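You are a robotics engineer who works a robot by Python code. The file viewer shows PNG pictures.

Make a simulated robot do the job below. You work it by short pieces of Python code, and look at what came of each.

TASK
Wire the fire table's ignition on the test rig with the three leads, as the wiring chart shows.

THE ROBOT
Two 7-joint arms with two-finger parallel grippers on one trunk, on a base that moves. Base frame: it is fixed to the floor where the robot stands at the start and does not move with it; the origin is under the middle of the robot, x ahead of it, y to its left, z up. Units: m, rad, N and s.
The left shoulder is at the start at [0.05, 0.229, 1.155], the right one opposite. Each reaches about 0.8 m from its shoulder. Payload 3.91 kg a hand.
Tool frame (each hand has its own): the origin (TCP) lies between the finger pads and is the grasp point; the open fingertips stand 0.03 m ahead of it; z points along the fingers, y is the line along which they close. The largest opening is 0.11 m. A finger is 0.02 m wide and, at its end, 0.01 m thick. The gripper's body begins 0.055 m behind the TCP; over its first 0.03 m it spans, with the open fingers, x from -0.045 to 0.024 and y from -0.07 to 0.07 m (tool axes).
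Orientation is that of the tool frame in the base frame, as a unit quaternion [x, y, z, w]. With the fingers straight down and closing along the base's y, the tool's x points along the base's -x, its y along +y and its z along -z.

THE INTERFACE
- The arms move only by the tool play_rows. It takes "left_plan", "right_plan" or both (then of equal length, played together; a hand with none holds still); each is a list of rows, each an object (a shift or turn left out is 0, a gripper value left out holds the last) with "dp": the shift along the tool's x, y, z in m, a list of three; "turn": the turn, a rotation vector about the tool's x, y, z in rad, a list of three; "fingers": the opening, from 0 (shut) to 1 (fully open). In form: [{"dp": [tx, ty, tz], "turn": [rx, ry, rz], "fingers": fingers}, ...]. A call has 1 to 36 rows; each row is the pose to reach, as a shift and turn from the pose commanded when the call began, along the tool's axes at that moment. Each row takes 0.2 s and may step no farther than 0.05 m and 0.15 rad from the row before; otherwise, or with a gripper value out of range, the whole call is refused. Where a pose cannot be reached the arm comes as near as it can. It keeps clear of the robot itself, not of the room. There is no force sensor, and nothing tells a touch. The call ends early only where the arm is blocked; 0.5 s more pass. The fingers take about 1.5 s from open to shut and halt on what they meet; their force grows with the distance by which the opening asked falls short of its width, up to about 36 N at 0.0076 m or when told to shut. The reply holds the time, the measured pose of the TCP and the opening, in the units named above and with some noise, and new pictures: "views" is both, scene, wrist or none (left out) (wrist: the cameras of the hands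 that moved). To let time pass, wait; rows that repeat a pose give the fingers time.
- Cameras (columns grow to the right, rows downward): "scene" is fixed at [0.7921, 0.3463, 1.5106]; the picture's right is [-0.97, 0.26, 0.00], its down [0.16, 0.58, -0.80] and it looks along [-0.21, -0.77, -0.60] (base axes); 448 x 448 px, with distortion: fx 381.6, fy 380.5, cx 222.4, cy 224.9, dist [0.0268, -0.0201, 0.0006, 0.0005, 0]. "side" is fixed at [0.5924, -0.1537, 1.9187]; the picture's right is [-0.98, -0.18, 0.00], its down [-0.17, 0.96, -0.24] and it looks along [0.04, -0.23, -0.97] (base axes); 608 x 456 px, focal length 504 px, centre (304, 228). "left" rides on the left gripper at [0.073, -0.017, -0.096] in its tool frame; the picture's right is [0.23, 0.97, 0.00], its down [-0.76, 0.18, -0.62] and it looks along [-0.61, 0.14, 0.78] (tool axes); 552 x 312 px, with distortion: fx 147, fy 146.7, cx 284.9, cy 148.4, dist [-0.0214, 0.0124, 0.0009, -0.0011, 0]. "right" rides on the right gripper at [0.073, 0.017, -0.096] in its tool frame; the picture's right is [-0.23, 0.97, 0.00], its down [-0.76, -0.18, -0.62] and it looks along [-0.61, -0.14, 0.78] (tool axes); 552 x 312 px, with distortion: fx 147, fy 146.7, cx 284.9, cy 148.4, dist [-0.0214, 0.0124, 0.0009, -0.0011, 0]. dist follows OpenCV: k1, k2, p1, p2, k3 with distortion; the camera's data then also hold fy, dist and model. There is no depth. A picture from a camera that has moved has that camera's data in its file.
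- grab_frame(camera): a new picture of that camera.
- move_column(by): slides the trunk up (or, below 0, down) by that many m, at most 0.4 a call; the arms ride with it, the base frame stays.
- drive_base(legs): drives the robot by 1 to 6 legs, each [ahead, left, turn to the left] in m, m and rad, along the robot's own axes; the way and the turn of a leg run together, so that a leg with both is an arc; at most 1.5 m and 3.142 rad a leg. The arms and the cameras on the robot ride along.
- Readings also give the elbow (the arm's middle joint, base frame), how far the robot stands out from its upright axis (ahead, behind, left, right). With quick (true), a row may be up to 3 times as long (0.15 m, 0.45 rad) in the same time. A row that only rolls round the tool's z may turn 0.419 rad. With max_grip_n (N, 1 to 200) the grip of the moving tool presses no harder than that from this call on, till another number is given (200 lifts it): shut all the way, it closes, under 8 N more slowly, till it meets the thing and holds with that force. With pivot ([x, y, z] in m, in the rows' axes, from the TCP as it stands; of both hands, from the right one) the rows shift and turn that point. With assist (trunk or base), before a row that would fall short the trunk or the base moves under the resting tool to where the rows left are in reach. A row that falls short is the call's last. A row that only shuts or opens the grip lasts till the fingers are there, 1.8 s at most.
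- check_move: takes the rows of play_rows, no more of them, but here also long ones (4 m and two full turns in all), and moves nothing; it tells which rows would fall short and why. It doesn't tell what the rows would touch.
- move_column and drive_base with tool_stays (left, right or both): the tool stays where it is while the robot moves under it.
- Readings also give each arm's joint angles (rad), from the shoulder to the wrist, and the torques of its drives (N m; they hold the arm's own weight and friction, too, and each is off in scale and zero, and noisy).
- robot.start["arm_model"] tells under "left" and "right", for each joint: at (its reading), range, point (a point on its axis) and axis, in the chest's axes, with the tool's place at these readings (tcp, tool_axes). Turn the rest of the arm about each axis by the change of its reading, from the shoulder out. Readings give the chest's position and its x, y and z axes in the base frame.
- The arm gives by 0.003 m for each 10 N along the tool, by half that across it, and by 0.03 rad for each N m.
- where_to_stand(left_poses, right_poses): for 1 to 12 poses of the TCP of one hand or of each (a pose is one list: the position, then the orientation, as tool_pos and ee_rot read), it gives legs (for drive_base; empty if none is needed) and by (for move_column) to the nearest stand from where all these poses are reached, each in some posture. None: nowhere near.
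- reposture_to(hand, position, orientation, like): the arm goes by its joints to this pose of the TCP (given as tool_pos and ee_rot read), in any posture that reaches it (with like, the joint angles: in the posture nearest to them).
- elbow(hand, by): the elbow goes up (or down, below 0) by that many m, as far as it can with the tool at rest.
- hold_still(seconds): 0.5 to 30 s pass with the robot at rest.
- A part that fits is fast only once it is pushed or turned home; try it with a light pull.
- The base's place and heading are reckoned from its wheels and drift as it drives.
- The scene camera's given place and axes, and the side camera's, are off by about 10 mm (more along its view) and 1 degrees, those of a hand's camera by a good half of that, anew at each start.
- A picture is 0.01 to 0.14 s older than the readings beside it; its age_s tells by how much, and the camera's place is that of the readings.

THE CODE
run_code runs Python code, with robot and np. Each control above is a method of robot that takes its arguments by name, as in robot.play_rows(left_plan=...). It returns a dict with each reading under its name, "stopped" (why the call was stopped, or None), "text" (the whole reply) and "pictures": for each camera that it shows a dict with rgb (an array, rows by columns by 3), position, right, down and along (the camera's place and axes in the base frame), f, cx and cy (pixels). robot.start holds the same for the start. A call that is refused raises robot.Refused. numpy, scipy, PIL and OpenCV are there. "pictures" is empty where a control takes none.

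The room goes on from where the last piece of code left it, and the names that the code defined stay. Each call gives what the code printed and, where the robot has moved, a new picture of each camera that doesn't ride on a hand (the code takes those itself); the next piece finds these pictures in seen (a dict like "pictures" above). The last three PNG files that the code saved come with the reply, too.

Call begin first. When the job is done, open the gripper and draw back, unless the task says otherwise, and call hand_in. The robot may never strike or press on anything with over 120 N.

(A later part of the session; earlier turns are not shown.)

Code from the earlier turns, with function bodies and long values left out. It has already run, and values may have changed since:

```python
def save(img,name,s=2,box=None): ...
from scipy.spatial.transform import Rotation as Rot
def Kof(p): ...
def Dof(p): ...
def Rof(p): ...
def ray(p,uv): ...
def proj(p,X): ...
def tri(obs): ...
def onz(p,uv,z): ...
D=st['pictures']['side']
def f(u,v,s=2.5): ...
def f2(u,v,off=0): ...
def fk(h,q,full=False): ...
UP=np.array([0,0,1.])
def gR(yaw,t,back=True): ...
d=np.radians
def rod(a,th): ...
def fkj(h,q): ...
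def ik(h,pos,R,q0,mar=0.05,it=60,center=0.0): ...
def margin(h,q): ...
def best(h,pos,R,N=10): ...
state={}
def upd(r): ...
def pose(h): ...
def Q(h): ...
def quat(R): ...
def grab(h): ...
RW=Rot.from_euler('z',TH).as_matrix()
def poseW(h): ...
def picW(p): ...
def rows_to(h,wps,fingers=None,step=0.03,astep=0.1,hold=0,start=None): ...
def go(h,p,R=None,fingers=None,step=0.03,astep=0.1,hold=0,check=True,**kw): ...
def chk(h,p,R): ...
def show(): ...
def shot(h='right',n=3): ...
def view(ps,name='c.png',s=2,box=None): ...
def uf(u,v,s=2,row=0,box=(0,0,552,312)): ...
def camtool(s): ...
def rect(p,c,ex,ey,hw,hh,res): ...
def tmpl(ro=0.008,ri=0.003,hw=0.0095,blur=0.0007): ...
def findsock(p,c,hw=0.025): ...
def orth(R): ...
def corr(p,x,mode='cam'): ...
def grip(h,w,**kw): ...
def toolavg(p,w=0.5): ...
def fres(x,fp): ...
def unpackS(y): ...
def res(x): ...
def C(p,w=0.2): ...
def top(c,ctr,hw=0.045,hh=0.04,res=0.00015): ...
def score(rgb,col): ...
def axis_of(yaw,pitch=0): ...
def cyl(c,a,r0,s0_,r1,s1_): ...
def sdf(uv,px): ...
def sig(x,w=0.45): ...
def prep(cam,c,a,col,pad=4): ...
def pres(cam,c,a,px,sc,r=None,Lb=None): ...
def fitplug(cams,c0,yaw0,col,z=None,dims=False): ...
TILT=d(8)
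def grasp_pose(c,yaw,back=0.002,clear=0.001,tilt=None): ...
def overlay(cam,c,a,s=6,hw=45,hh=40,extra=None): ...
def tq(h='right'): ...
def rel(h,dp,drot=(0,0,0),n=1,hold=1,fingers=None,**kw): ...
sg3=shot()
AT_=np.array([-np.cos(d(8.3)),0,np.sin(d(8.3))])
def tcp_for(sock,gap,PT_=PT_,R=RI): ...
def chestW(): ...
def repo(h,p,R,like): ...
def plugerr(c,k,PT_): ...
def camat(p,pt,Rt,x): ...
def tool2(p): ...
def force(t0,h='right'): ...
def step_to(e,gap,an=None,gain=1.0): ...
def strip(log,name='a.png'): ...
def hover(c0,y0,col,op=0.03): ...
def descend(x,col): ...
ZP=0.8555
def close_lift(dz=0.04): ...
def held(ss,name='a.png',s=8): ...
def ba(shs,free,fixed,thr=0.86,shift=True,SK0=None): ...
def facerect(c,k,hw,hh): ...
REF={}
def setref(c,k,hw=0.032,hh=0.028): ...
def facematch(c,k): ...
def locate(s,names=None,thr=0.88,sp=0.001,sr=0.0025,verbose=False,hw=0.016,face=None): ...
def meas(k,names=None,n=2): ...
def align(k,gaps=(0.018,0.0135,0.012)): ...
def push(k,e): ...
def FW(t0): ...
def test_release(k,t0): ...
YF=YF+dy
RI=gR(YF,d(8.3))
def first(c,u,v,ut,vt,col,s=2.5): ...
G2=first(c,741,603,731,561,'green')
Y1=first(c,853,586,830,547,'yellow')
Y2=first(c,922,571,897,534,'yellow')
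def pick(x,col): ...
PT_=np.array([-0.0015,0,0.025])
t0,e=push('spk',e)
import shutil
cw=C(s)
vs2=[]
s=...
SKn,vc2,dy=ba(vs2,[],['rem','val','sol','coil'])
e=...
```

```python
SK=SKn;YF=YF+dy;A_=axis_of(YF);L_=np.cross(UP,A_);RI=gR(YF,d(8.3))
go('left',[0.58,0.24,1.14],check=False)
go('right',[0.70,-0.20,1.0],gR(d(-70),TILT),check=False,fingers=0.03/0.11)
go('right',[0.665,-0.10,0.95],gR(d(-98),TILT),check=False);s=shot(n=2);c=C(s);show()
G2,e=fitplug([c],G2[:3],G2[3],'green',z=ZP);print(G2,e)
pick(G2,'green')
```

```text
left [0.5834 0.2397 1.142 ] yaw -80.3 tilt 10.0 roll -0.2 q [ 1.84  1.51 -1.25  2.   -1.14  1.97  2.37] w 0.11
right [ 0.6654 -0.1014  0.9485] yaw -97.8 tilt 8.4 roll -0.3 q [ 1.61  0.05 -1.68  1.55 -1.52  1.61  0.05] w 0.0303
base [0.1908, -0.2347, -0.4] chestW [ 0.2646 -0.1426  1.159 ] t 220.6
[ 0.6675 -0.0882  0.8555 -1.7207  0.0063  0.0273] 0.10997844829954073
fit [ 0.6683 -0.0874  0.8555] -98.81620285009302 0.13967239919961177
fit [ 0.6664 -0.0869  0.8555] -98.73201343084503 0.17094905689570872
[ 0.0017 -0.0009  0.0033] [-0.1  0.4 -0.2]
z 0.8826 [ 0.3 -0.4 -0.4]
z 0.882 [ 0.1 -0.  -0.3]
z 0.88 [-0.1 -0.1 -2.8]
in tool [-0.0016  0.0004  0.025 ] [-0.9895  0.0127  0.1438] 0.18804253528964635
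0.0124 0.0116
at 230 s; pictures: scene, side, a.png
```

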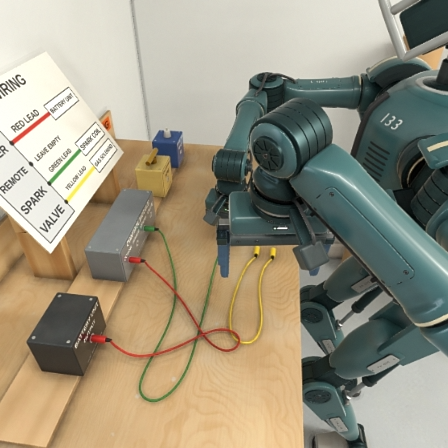

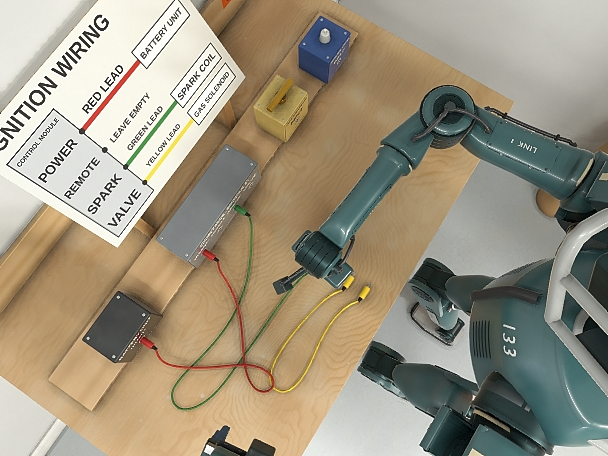

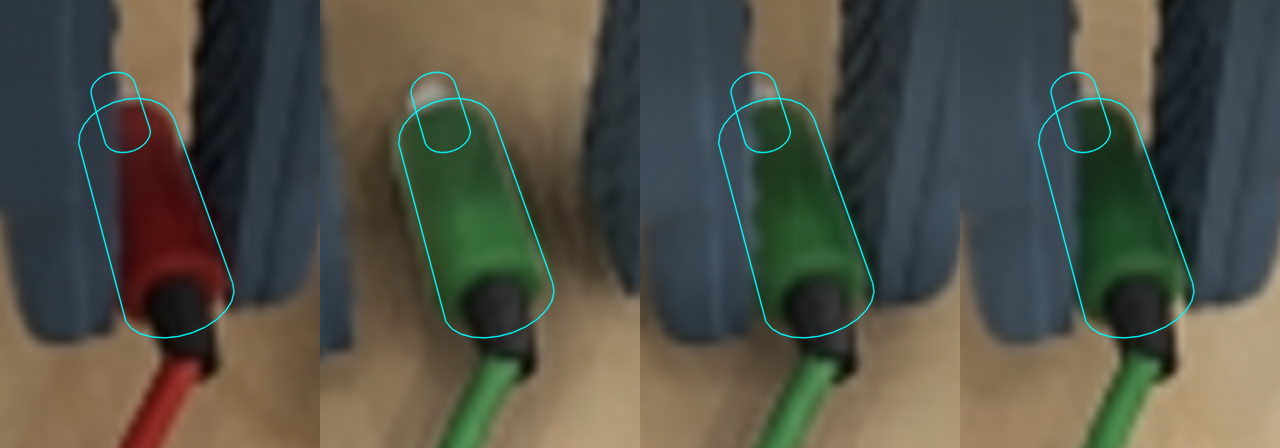

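```python
PT_=np.array([-0.0024,0,0.025])
go('right',[0.70,-0.27,0.93],gR(d(-85),TILT),check=False,step=0.015)
go('right',[0.77,-0.43,0.935],gR(d(-35),TILT),check=False,step=0.015,astep=0.08)
go('right',tcp_for(SK['coil'],0.06,PT_,RI)+UP*0.005,RI,check=False,step=0.015,astep=0.08);show()
s=shot();view([s],'a.png',2);held([sg3,s],'b.png')
```

```text
left [0.581  0.2402 1.1416] yaw -80.2 tilt 10.1 roll -0.1 q [ 1.85  1.52 -1.27  2.   -1.14  1.96  2.37] w 0.11
right [ 0.8092 -0.4821  0.928 ] yaw 0.5 tilt 8.1 roll 0.2 q [ 1.6   0.93 -1.76  1.45 -1.6   1.29 -2.62] w 0.0116
base [0.1908, -0.2347, -0.4] chestW [ 0.2635 -0.1413  1.1597] t 237.5
at 237 s; pictures: scene, side, a.png, b.png
```

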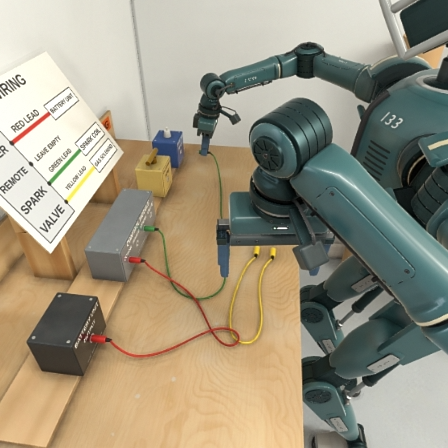

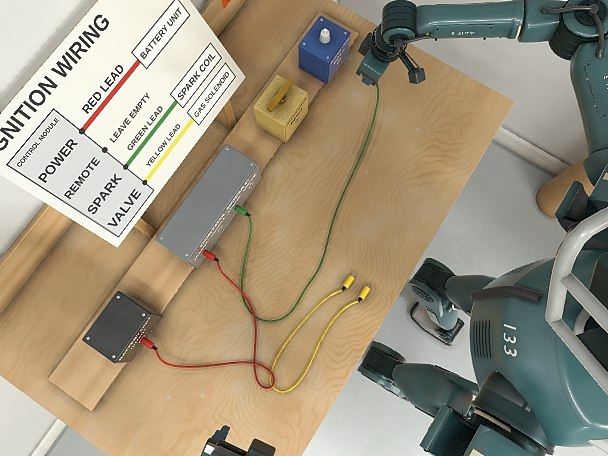

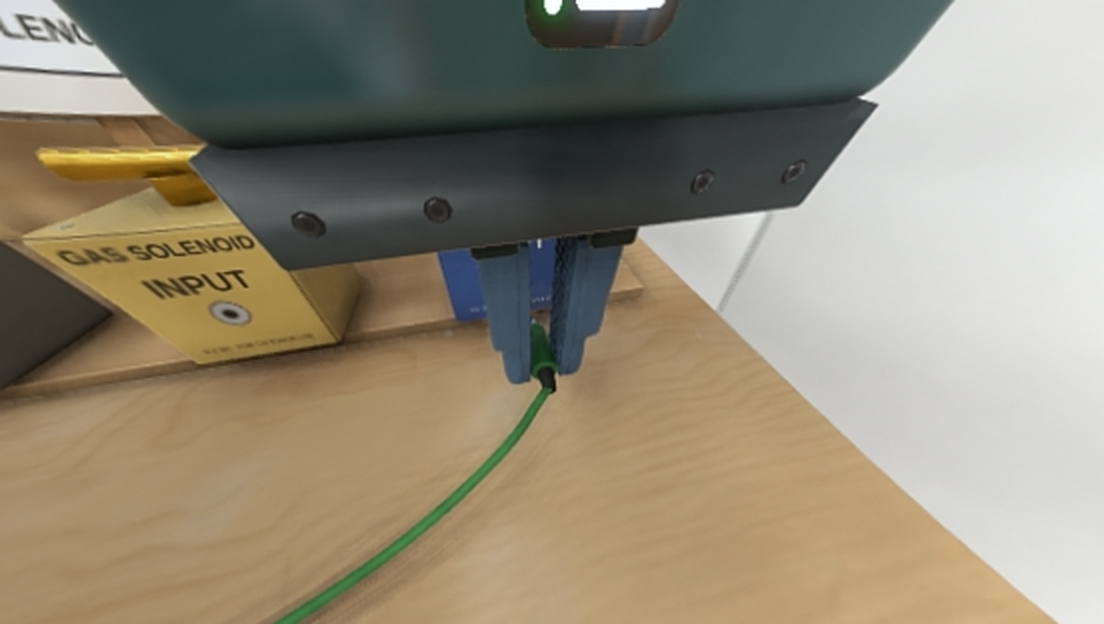

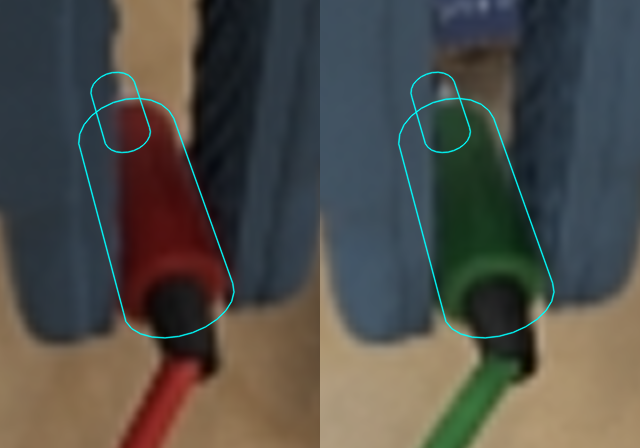

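```python
for k,i in[('sol',2),('coil',4)]:
    setref(vc2[i],k,0.032,0.028);g,v,hw,hh=REF[k];REF[k]=(g,np.ones_like(v),hw,hh)
save(np.hstack([REF[k][0] for k in['sol','coil']]).astype(np.uint8),'b.png',2)
e,c=align('coil');pt,Rt=c['tc'];print(Q('right'))
save(overlay(c,pt+Rt@PT_,Rt@AT_,s=8,hw=70,extra=[SK['coil']]),'a.png',1)
```

```text
[24.8 -1.3 -1.5] [ 0.3 -0.3] ['sol', 'face0.95'] e=[-1.4 -1.  -0. ] res=0.4
[18.2 -0.1 -0.3] [ 0.2 -0.3] ['sol', 'face0.95'] e=[-0.4 -1.  -0.3] res=0.3
[15.2  0.6  0. ] [ 0.2 -0.3] ['sol', 'face0.95'] e=[-1.1 -0.8 -1.1] res=0.4
[10.5 -0.1 -0.2] [ 0.3 -0.3] ['sol'] e=[-1.1  1.2  0.5] res=0.3
[ 1.566  0.761 -1.73   1.148 -1.564  1.293 -2.763]
at 240 s; pictures: scene, side, b.png, a.png
```

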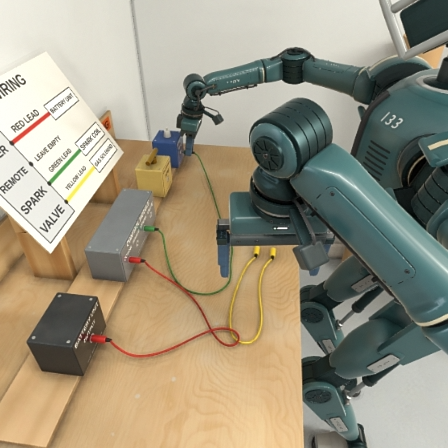

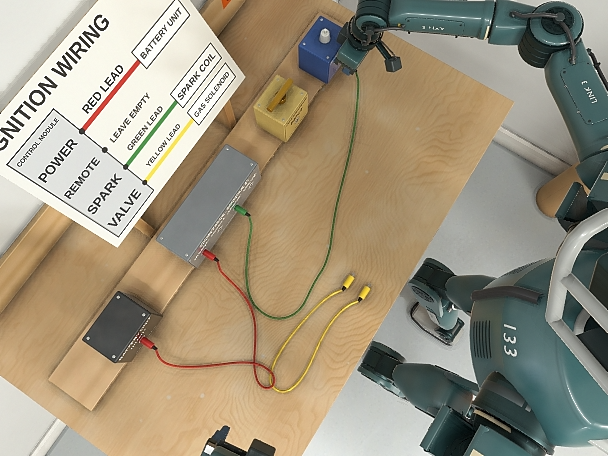

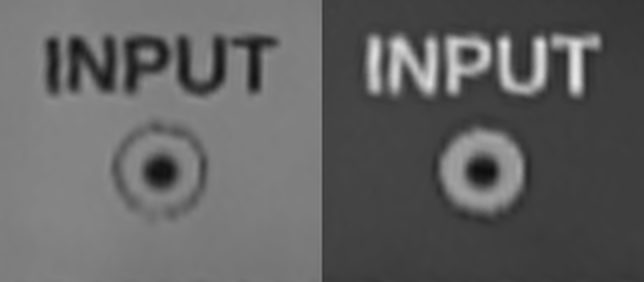

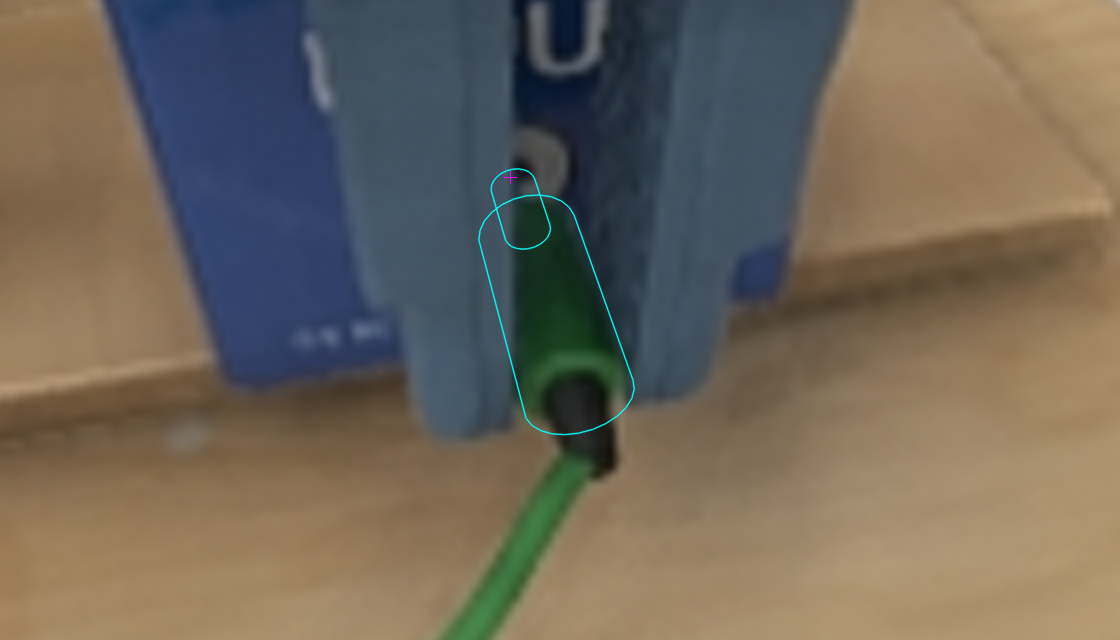

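```python
t0,e=push('coil',e)
shutil.copy('a.png','b.png')
if e[0]<0.0015: test_release('coil',t0)
```

```text
[ 9.1 -0.1  0.4] [ 0.2 -0.4] [ 1.6 -0.8  0.6] [ 0.8617 -0.481   0.9244] ['sol', 'face0.80'] e=[-0.4 -0.4 -0.1] res=0.1
[ 8.2 -0.1  0.4] [ 0.2 -0.4] [ 3.1 -0.1  0.2] [ 0.8622 -0.4792  0.924 ] ['sol', 'face0.94'] e=[ 0.  -1.6  0.4] res=0.3
[ 6.9 -0.3  0.8] [ 0.3 -0.8] [5.5 0.4 0.9] [ 0.8638 -0.4814  0.9251] ['sol'] e=[-0.3  0.  -0.3] res=0.1
[5.8 0.2 0.4] [ 0.1 -0.8] [ 7.5  0.5 -0.4] [ 0.8658 -0.4804  0.9257] ['sol'] e=[-0.7 -0.2 -1. ] res=0.3
[4.8 0.  0.3] [ 0.1 -1. ] [10.7  0.4  0.5] [ 0.8663 -0.4797  0.924 ] ['sol', 'face0.83'] e=[-0.4 -1.3  0.4] res=0.3
[2.7 0.1 0.3] [ 0.1 -0.8] [10.3  0.3  0.8] [ 0.8687 -0.4814  0.9245] ['sol'] e=[-0.8  0.4 -0.2] res=0.2
[0.1 0.5 0.1] [ 0.1 -0.9] [11.4 -0.6 -0.9] [ 0.8715 -0.4807  0.925 ] ['sol'] e=[-0.8  0.2 -0.5] res=0.3
[-0.4  0.4 -0. ] [ 0.2 -1. ] [16.  -1.2 -0.9] [ 0.8717 -0.4807  0.9251] ['sol'] e=[-0.6 -0.1 -0.8] res=0.3
[-0.4  0.3  0. ] [ 0.2 -1.4] [22.3 -2.7 -1.3] [ 0.8719 -0.4808  0.9252] ['sol'] e=[-0.4 -0.1 -0.6] res=0.2
ease [-0.3 -0.  -0.2] [ 8.7 -1.9  0.9]
pull [-0.4 -0.1 -0.3] [ 6.3 -2.1 -0.1]
pull [-0.4 -0.1 -0.4] [ 3.5 -1.8  0.5]
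pull [-0.5 -0.1 -0.5] [ 1. -2.  1.]
pull [-0.6 -0.  -0.5] [-3.2 -1.7  3.3]
press [-0.3 -0.1 -0.3] [10.3 -3.  -0.4]
ease [-0.4 -0.1 -0.3] [ 6.9 -2.8  0.1]
at 254 s; pictures: scene, side, b.png, a.png
```

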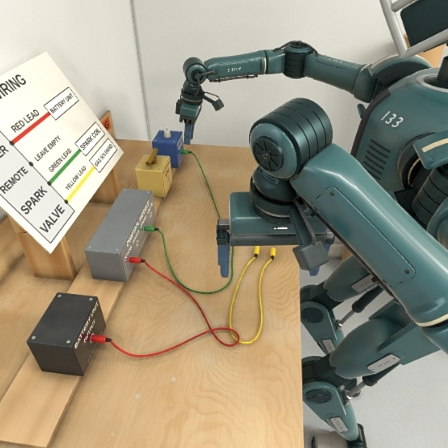

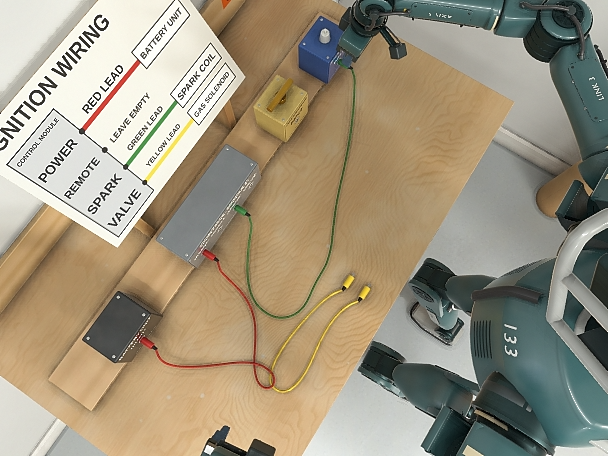

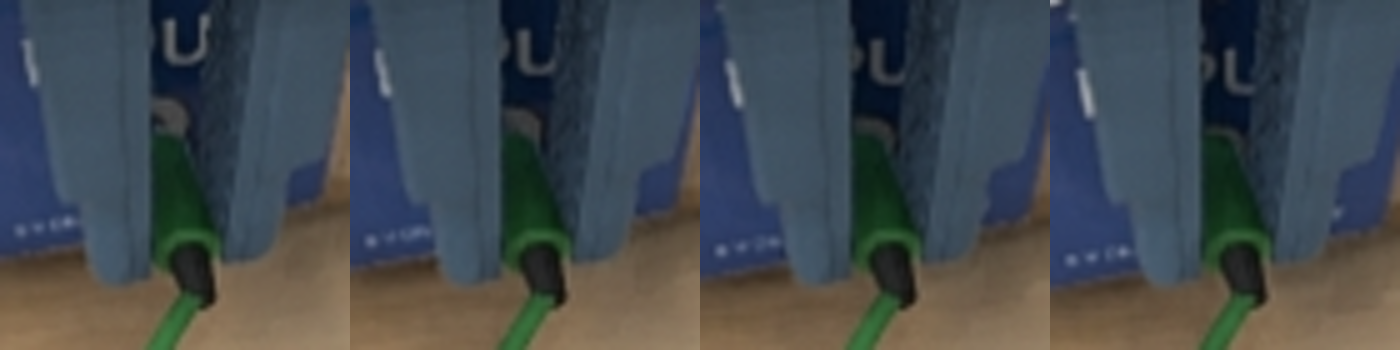

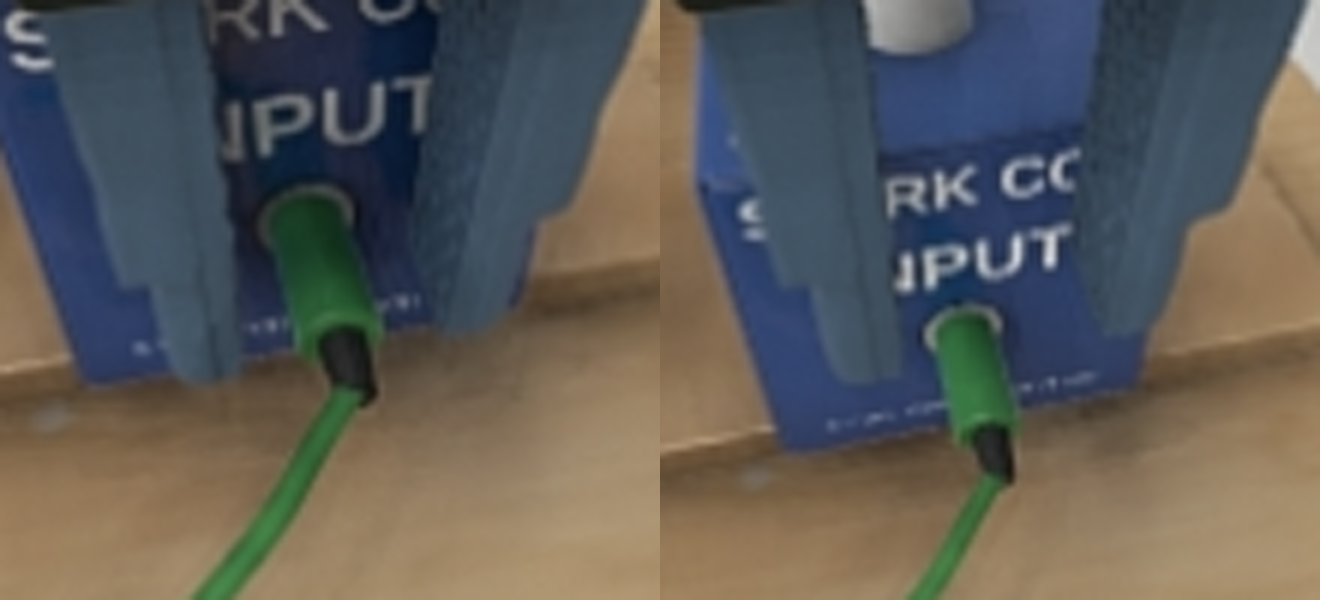

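```python
go('right',[0.78,-0.42,1.02],gR(d(-20),TILT),check=False)
go('right',[0.66,-0.22,1.02],gR(d(-75),TILT),check=False)
go('right',[0.605,-0.10,0.95],gR(d(-92),TILT),check=False);s=shot(n=2);c=C(s);show()
Y1,e=fitplug([c],Y1[:3],Y1[3],'yellow',z=ZP);print(Y1,e);Y2,e=fitplug([c],Y2[:3],Y2[3],'yellow',z=ZP);print(Y2,e)
x,ca=hover(Y1[:3],Y1[3],'yellow')
cs_=dict(ca);cs_['rgb']=np.repeat((score(ca['rgb'],'yellow')*255)[...,None],3,2).astype(np.uint8)
save(np.hstack([overlay(ca,x[:3],axis_of(x[3])),overlay(cs_,x[:3],axis_of(x[3]))]),'a.png',1.2)
```

```text
left [0.5818 0.2403 1.1407] yaw -80.1 tilt 9.9 roll -0.3 q [ 1.74  1.52 -1.17  2.01 -1.15  1.97  2.37] w 0.11
right [ 0.603  -0.1011  0.9546] yaw -92.2 tilt 7.8 roll -0.1 q [ 1.66  0.06 -1.71  1.78 -1.49  1.55  0.17] w 0.0298
base [0.1908, -0.2347, -0.4] chestW [ 0.2646 -0.1414  1.1623] t 258.9
[ 0.6091 -0.0837  0.8555 -1.5855  0.0063  0.0273] 0.15361638324492682
[ 0.5695 -0.0828  0.8555 -1.5977  0.0063  0.0273] 0.16091278264390327
fit [ 0.61   -0.0817  0.8555] -91.17603864542151 0.1816387440369196
at 260 s; pictures: scene, side, a.png
```

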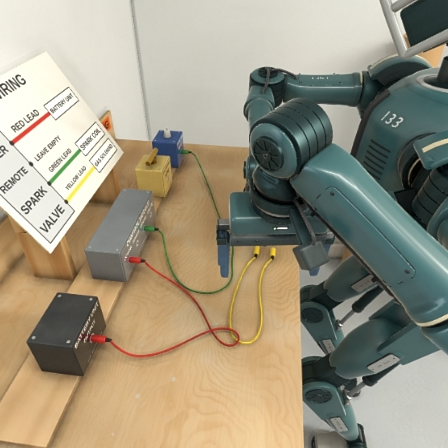

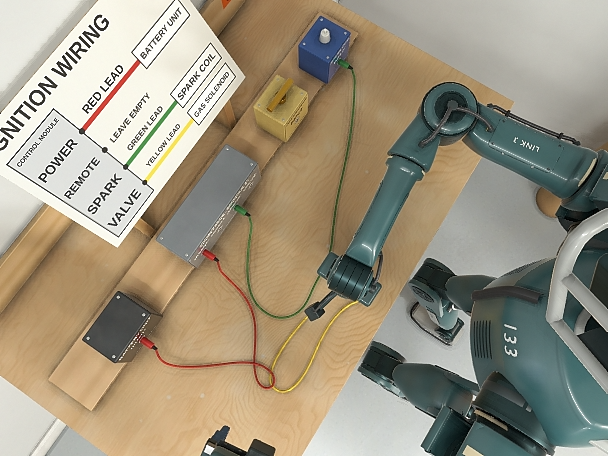

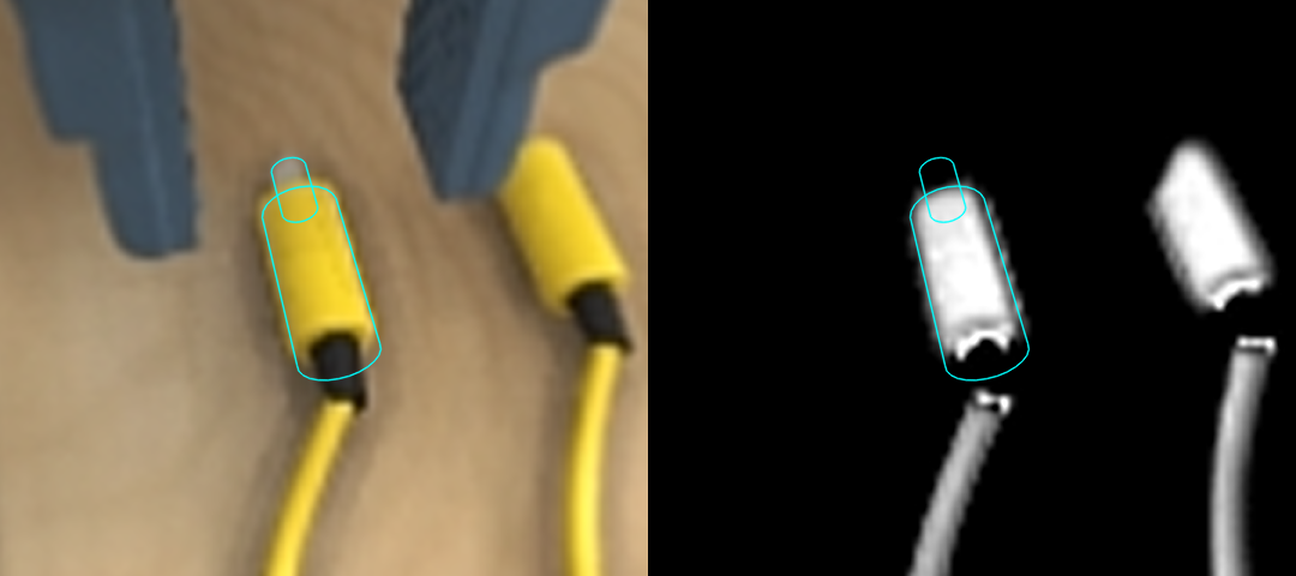

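```python
pick(x,'yellow')
```

```text
fit [ 0.6088 -0.0823  0.8555] -92.35010990754088 0.16735523179416117
fit [ 0.6094 -0.0812  0.8555] -91.9960294222115 0.20756954894787558
[-0.0021  0.0011  0.0019] [-0.2 -0.  -0.7]
z 0.8815 [-0.4 -0.2  0.2]
z 0.8813 [-0.3 -0.1 -0.4]
z 0.8811 [-2.1 -0.5 -1.6]
z 0.881 [-0.6  0.8 -7.9]
in tool [-0.0027  0.001   0.0259] [-0.9896  0.0221  0.1423] 0.24748079221160693
0.0125 0.0115
at 269 s; pictures: scene, side, a.png
```

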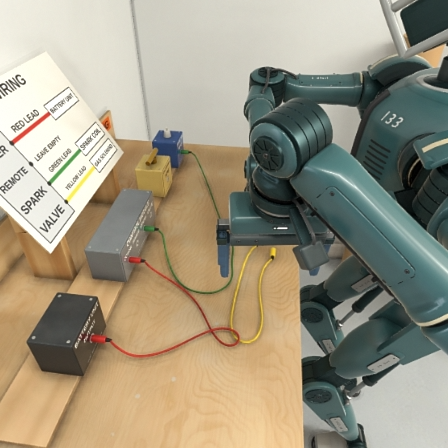

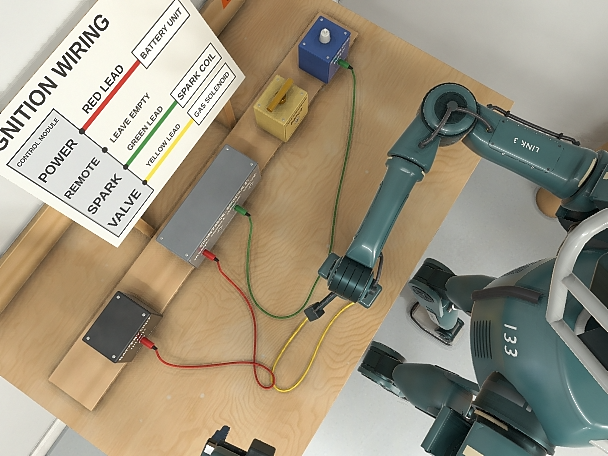

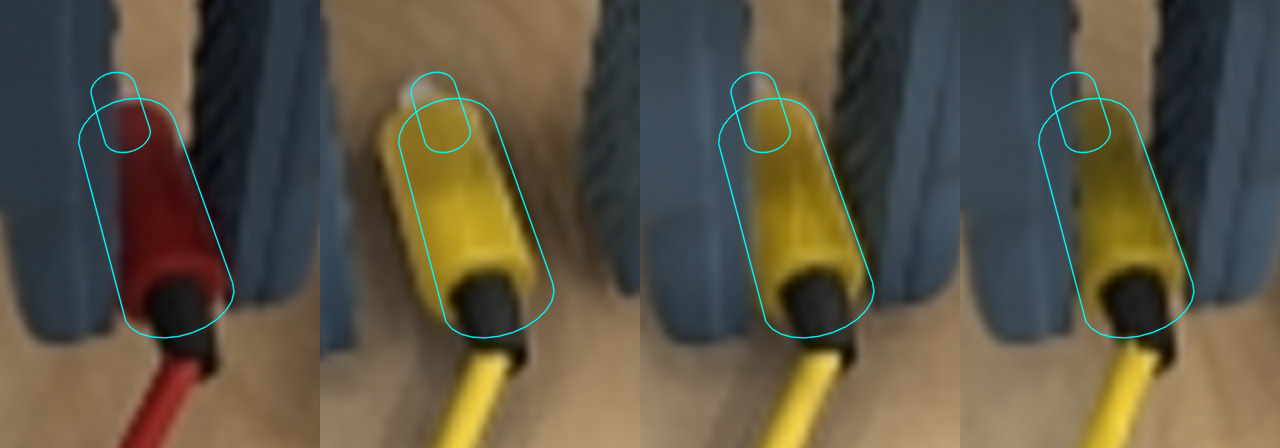

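```python
PT_=np.array([-0.0032,0,0.025])
go('right',[0.66,-0.16,0.945],gR(d(-70),TILT),check=False,step=0.015,astep=0.08)
go('right',[0.76,-0.16,0.945],gR(d(-20),TILT),check=False,step=0.015,astep=0.08)
go('right',tcp_for(SK['val'],0.05,PT_,RI)+UP*0.005,RI,check=False,step=0.015,astep=0.08);show()
e,c=align('val');pt,Rt=c['tc'];print(Q('right'))
save(overlay(c,pt+Rt@PT_,Rt@AT_,s=8,hw=70,extra=[SK['val']]),'a.png',1)
```

```text
left [0.5817 0.2406 1.1406] yaw -80.1 tilt 9.9 roll -0.3 q [ 1.75  1.52 -1.17  2.01 -1.15  1.97  2.37] w 0.11
right [ 0.8152 -0.1315  0.93  ] yaw 0.7 tilt 8.2 roll -0.0 q [ 1.59  0.09 -1.75  1.16 -1.61  1.34 -2.07] w 0.0115
base [0.1908, -0.2347, -0.4] chestW [ 0.2646 -0.1412  1.1623] t 274.7
[27.2 -1.3 -2. ] [ 0.1 -0.2] ['rem', 'sol'] e=[ 0.2  0.6 -0.7] res=0.3
[17.7 -0.1  0.4] [ 0.1 -0.1] ['rem', 'sol'] e=[ 0.7 -0.   0.3] res=0.1
[13.3 -1.  -0.7] [ 0.1 -0.1] ['rem', 'sol'] e=[-0.6  0.4  0.1] res=0.1
[12.4  0.3  0.2] [ 0.1 -0.1] ['rem', 'sol'] e=[-0.5  0.2 -0.5] res=0.1
[ 1.553  0.    -1.74   0.895 -1.59   1.337 -2.244]
at 278 s; pictures: scene, side, a.png
```

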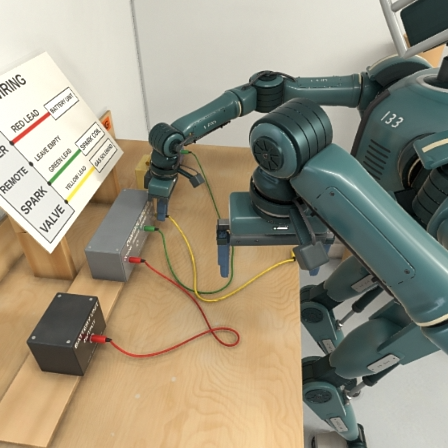

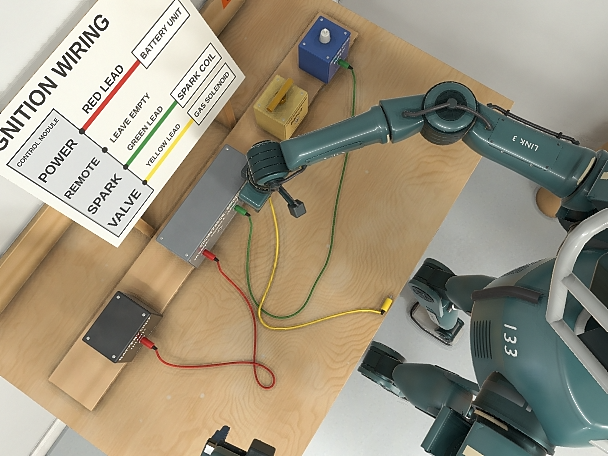

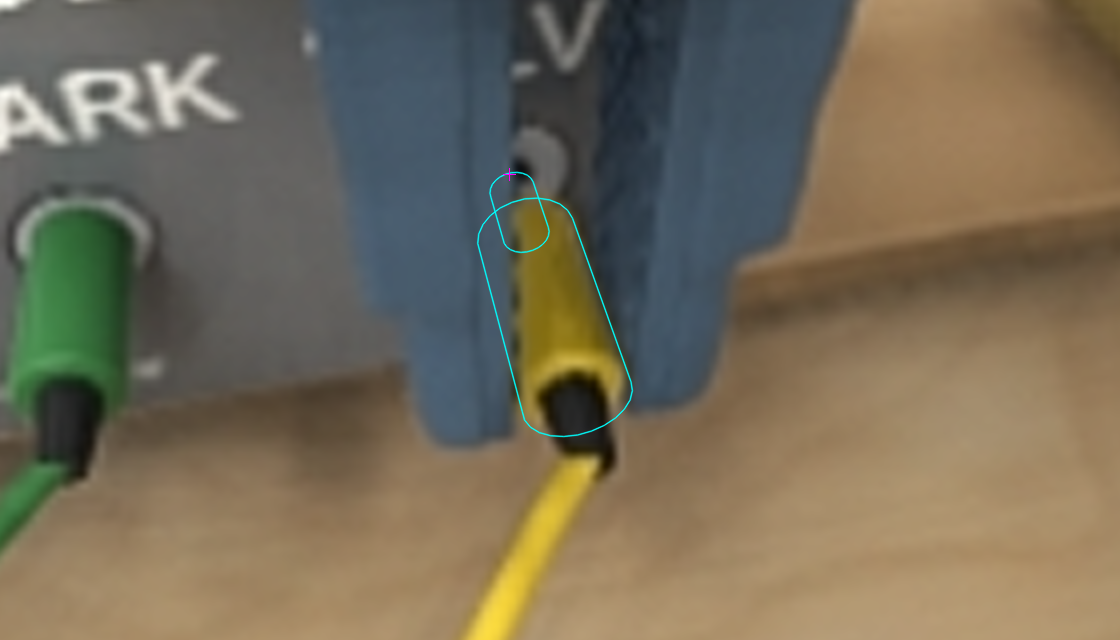

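```python
a1=robot.grab_frame(camera='side')['pictures']['side'];upd(robot.hold_still(seconds=1.0));a2=robot.grab_frame(camera='side')['pictures']['side']
save(np.hstack([a['rgb'][265:345,345:425] for a in(a1,a2)]),'a.png',7)
sl=shot('left');view([sl],'b.png',2.5)
```

```text
at 279 s; pictures: scene, side, a.png, b.png
```

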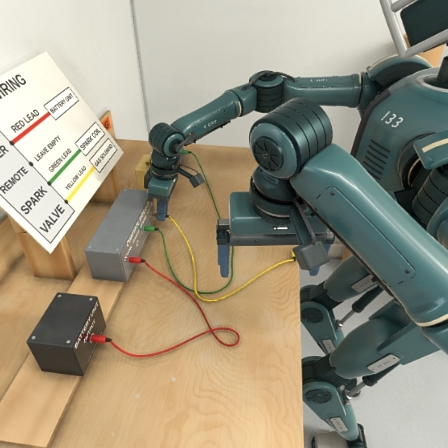

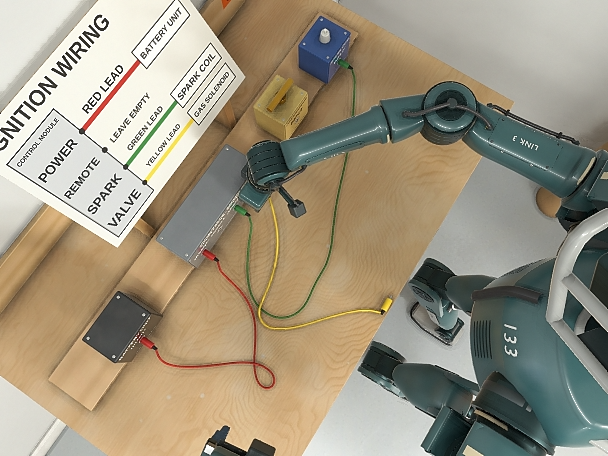

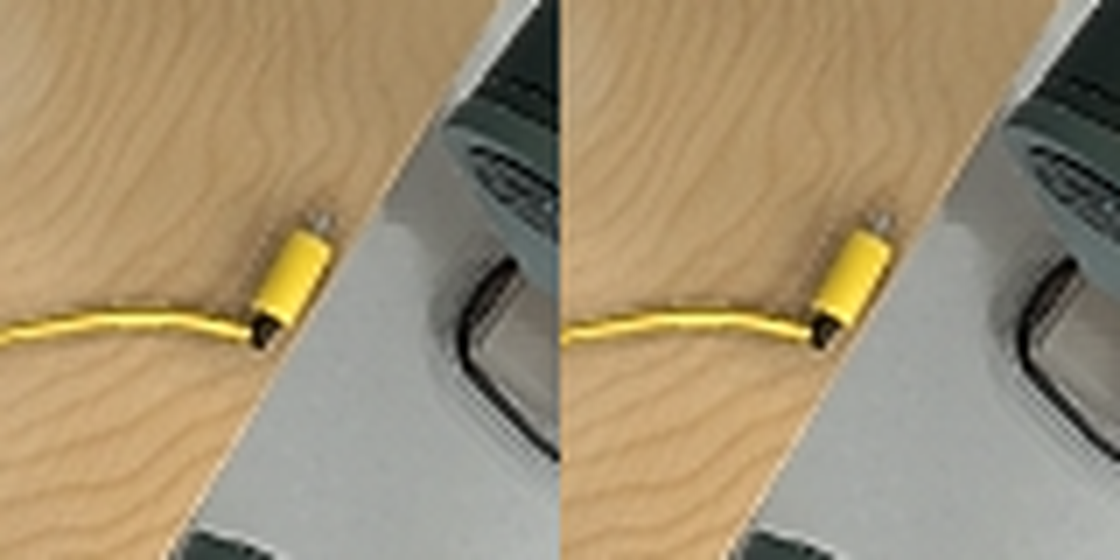

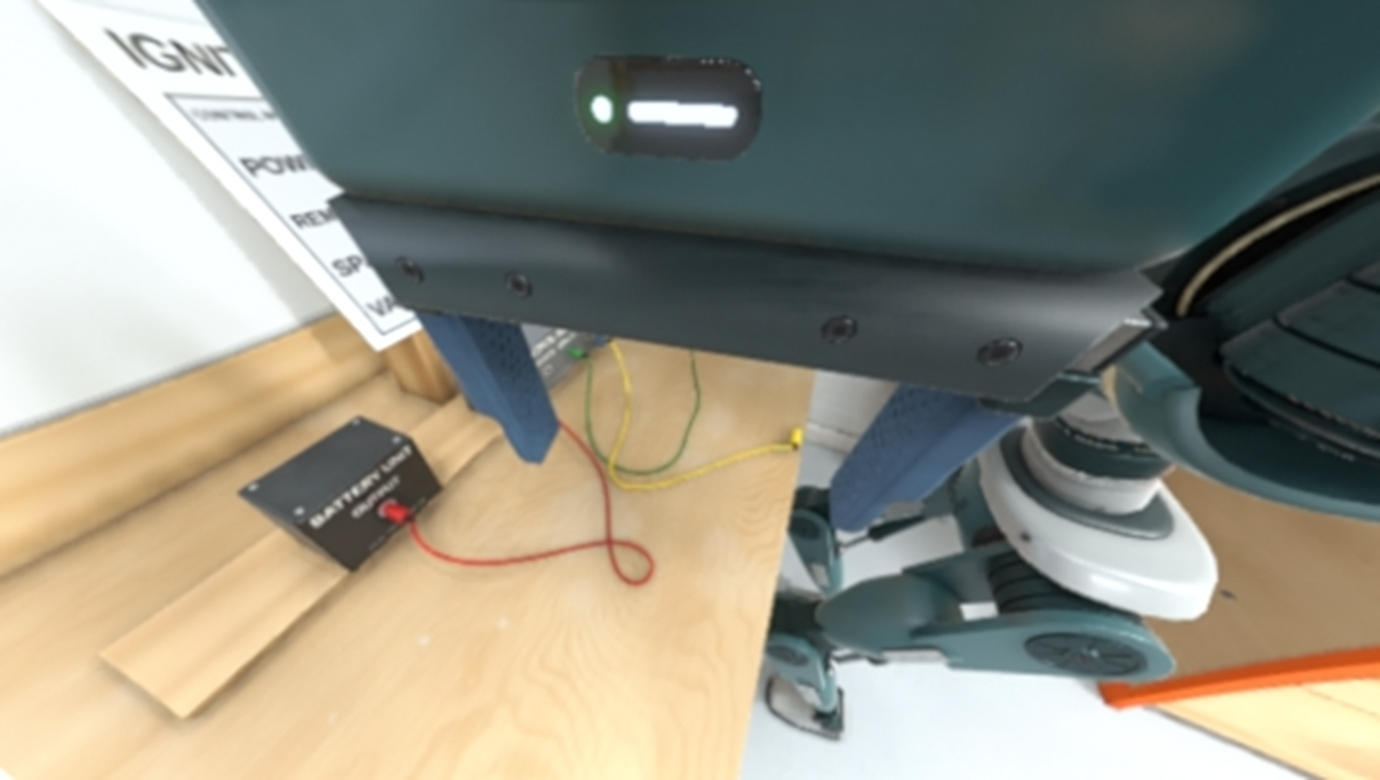

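```python
Dw=picW(D)
def sidefit(img,c0,y0):
    c=dict(Dw);c['rgb']=img;x,e=fitplug([c],c0,y0,'yellow',z=ZP);x,e=fitplug([c],x[:3],x[3],'yellow',z=ZP);return x
xa=sidefit(D['rgb'],onz(Dw,f(911,731),ZP),d(-92));xb=sidefit(a2['rgb'],onz(Dw,(386.5,304),ZP),d(-92));print(xa,xb,Y2)
Y2n=xb-xa+Y2;print(Y2n[:3],np.degrees(Y2n[3]))
pg,Rg=grasp_pose(Y2n[:3],Y2n[3])
for dz in[0.15,0]:
    q,e=ik('left',pg+UP*dz-chestW(),Rg,Q('left'));print(np.round(q,2),e,np.round(fkj('left',q)[3][3]+chestW(),2))
    for m,q in best('left',pg+UP*dz-chestW(),Rg,12)[:4]: print('  ',round(m,2),np.round(q,2),np.round(fkj('left',q)[3][3]+chestW(),2))
print(robot.check_move(left_plan=rows_to('left',[(pg+UP*0.12,Rg),(pg,Rg)]))['text'],RW.T@np.array(state['right_elbow']))
```

```text
[ 0.566  -0.0793  0.8555 -1.6729  0.0063  0.0273] [ 0.5137 -0.0839  0.8555 -1.6197  0.0063  0.0273] [ 0.5695 -0.0828  0.8555 -1.5977  0.0063  0.0273]
[ 0.5172 -0.0873  0.8555] -88.49473587380152
[ 2.68  0.26 -2.3   2.42 -0.75  0.62  2.94] 2.463776707531879e-05 [0.46 0.15 1.43]
   0.1 [ 1.83  0.57 -1.56  2.42  1.79 -1.37  0.3 ] [0.58 0.24 1.23]
   0.1 [ 1.82  0.57 -1.54  2.42  1.79 -1.39  0.3 ] [0.58 0.24 1.23]
   0.1 [ 2.84  0.11 -2.42  2.42 -0.37  0.5   2.59] [0.42 0.11 1.45]
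   0.1 [ 1.73  0.57 -1.47  2.42 -1.38  1.46 -2.83] [0.58 0.24 1.21]
[ 0.47  0.46 -0.97  2.37 -2.34  1.96  2.95] 0.016828593119179728 [0.45 0.21 0.91]
   0.13 [ 1.27  0.58 -1.69  2.38  1.15 -1.43  0.28] [0.57 0.24 1.08]
   0.13 [ 1.27  0.58 -1.69  2.38  1.15 -1.43  0.28] [0.57 0.24 1.08]
   0.13 [ 1.24  0.58 -1.67  2.38  1.15 -1.45  0.27] [0.57 0.24 1.07]
   0.13 [ 1.66  0.47 -2.04  2.38 -1.9   1.09 -2.73] [0.6  0.21 1.18]
left hand would fall short: row 16, 17 (row 16: joint 3, 7 at its end (1 is at the shoulder); short by 0.018 m and 0.0 rad; another posture of the arm reaches the last pose; with assist the robot looks for a place from which the rows are in reach) [ 0.6236 -0.3519  1.1533]
at 279 s; pictures: scene, side
```

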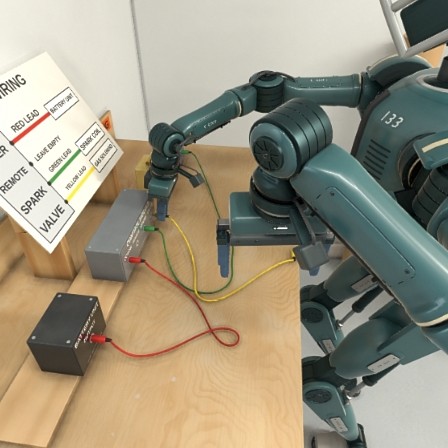

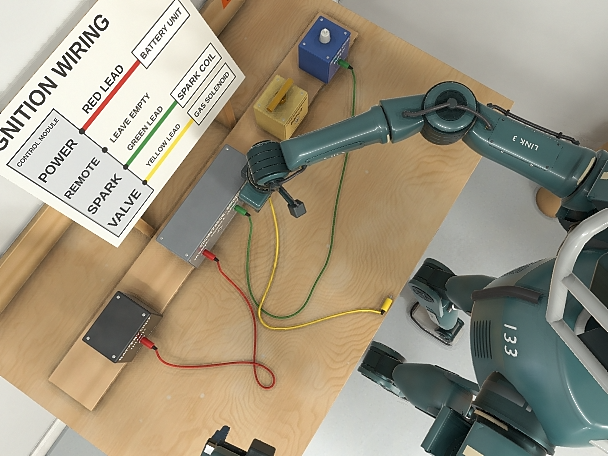

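```python
rel('right',-A_*0.003)
RLg=gR(Y2n[3]+np.pi,d(0));pLg=np.array([Y2n[0],Y2n[1]+0.001,0.8805])
for dz in[0.15,0]:
    q,e=ik('left',pLg+UP*dz-chestW(),RLg,[1.5,.55,-1.7,2.3,-1.8,1.3,0.3]);print(np.round(q,2),e,np.round(fkj('left',q)[3][3]+chestW(),2))
go('left',[0.60,0.20,1.10],gR(d(-170),0),check=False,astep=0.14)
go('left',[0.60,0.12,1.06],RLg,check=False,astep=0.14,fingers=0.05/0.11);show()
print(robot.check_move(left_plan=rows_to('left',[(pLg+UP*0.09,RLg),(pLg,RLg)]))['text'])
```

```text
[ 1.75  0.45 -1.49  2.35 -1.34  1.57  0.36] 3.302777447907415e-05 [0.6  0.2  1.22]
[ 1.45  0.42 -1.84  2.31 -1.87  1.41  0.38] 5.469440770075309e-06 [0.6  0.2  1.12]
left [0.6025 0.12   1.0601] yaw 91.5 tilt 0.2 roll 0.0 q [ 1.41  1.18 -1.12  2.25 -1.42  1.85 -0.46] w 0.0504
right [ 0.852  -0.1335  0.9235] yaw 0.6 tilt 8.2 roll 0.1 q [ 1.52  0.   -1.73  0.9  -1.63  1.32 -2.24] w 0.0115
base [0.1908, -0.2347, -0.4] chestW [ 0.2636 -0.1434  1.178 ] t 285.5
every row is in reach
at 286 s; pictures: scene, side
```

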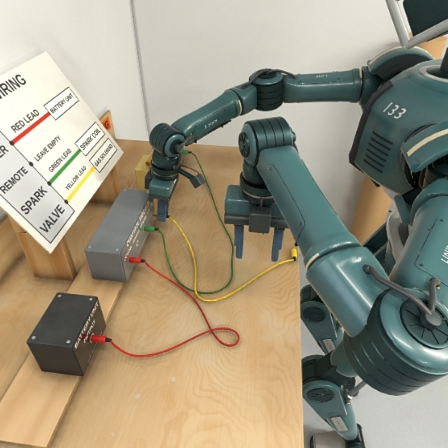

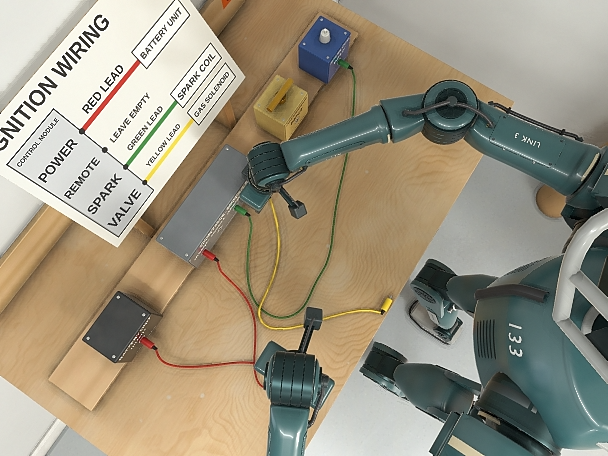

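```python
go('left',pLg+UP*0.09+[0.005,0,0],RLg,check=False,step=0.02)
go('left',pLg+UP*0.03+[0.005,0,0],RLg,check=False,step=0.015,hold=1);show()
sl=shot('left');cl=C(sl);pt,Rt=cl['tc']
tips=[pt+Rt@np.array([0.0095,sy*(sl['w']/2+0.0014),0.03]) for sy in(1,-1)]
save(overlay(cl,Y2n[:3],axis_of(Y2n[3]),s=8,hw=70,hh=50,extra=tips),'a.png',1)
```

```text
left [ 0.5234 -0.087   0.9091] yaw 91.6 tilt -0.2 roll -0.0 q [ 1.24  0.46 -1.6   2.31 -1.9   1.64  0.3 ] w 0.0504
right [ 0.8521 -0.1337  0.9237] yaw 0.6 tilt 8.2 roll 0.1 q [ 1.52  0.   -1.73  0.9  -1.62  1.33 -2.24] w 0.0115
base [0.1908, -0.2347, -0.4] chestW [ 0.2634 -0.1431  1.1757] t 289.7
at 290 s; pictures: scene, side, a.png
```

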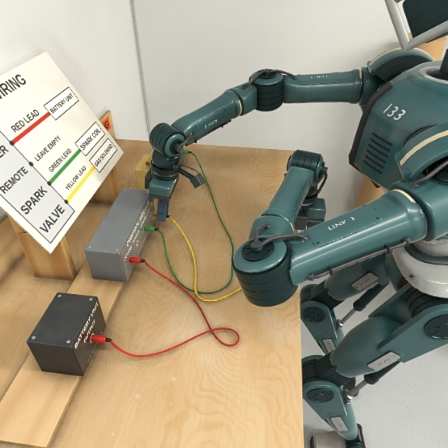

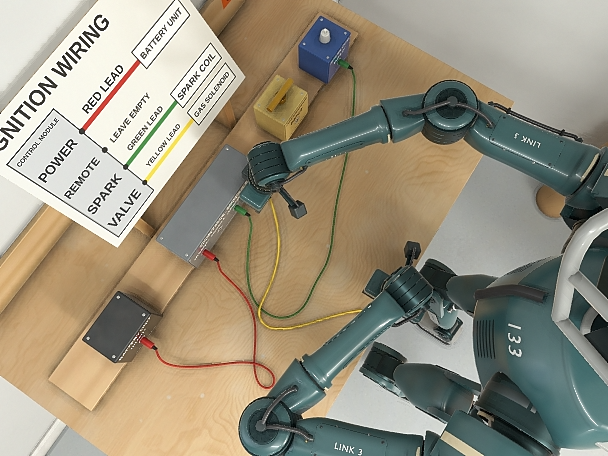

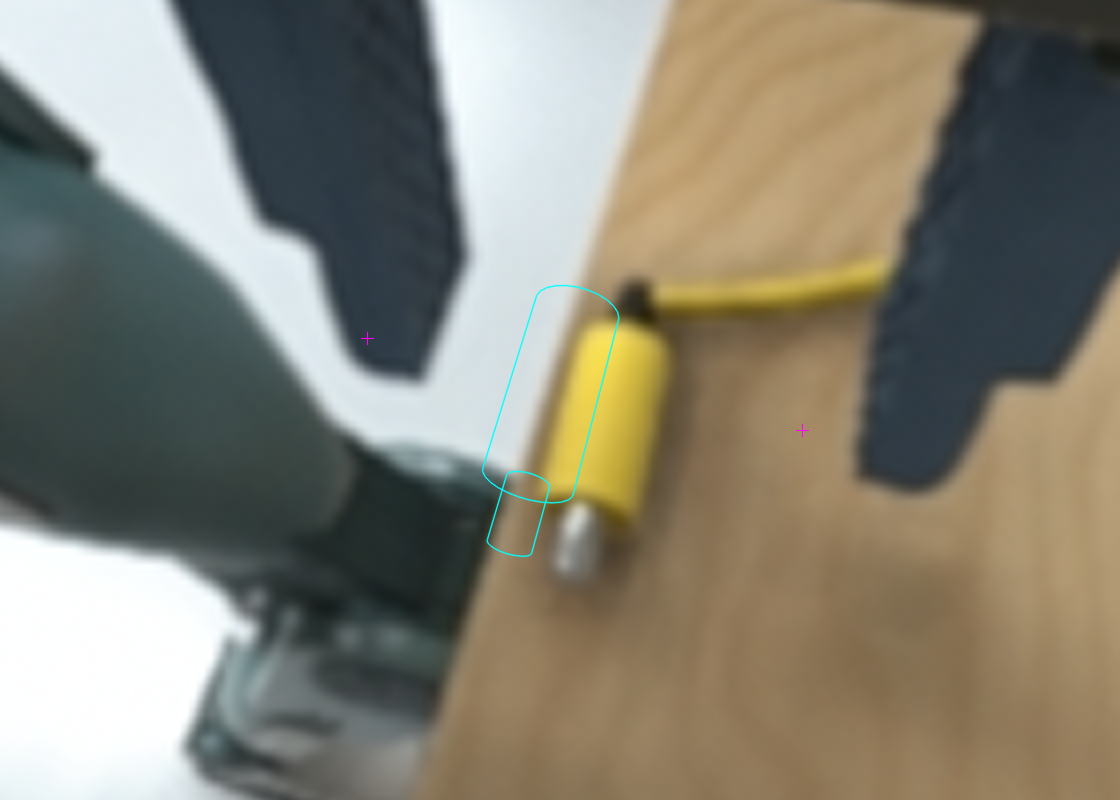

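```python
go('left',[0.5185,-0.0885,0.890],RLg,check=False,step=0.008,hold=1,fingers=0.04/0.11);tl=tq('left')
p,_=poseW('left');rel('left',np.array([0.5185,-0.0885,0.8820])-p,n=2);print(poseW('left')[0],force(tl,'left'))
l1=shot('left')
grip('left',0.022);grip('left',0,max_grip_n=10);print(state['left_gripper_width'],poseW('left')[0],force(tl,'left'))
l2=shot('left');view([l1,l2],'a.png',6,(200,120,360,220))
```

```text
[ 0.5177 -0.0884  0.884 ] [-0.2 -0.5  1.8]
0.0123 [ 0.5178 -0.0884  0.8839] [-0.4 -0.   0.6]
at 294 s; pictures: scene, side, a.png
```

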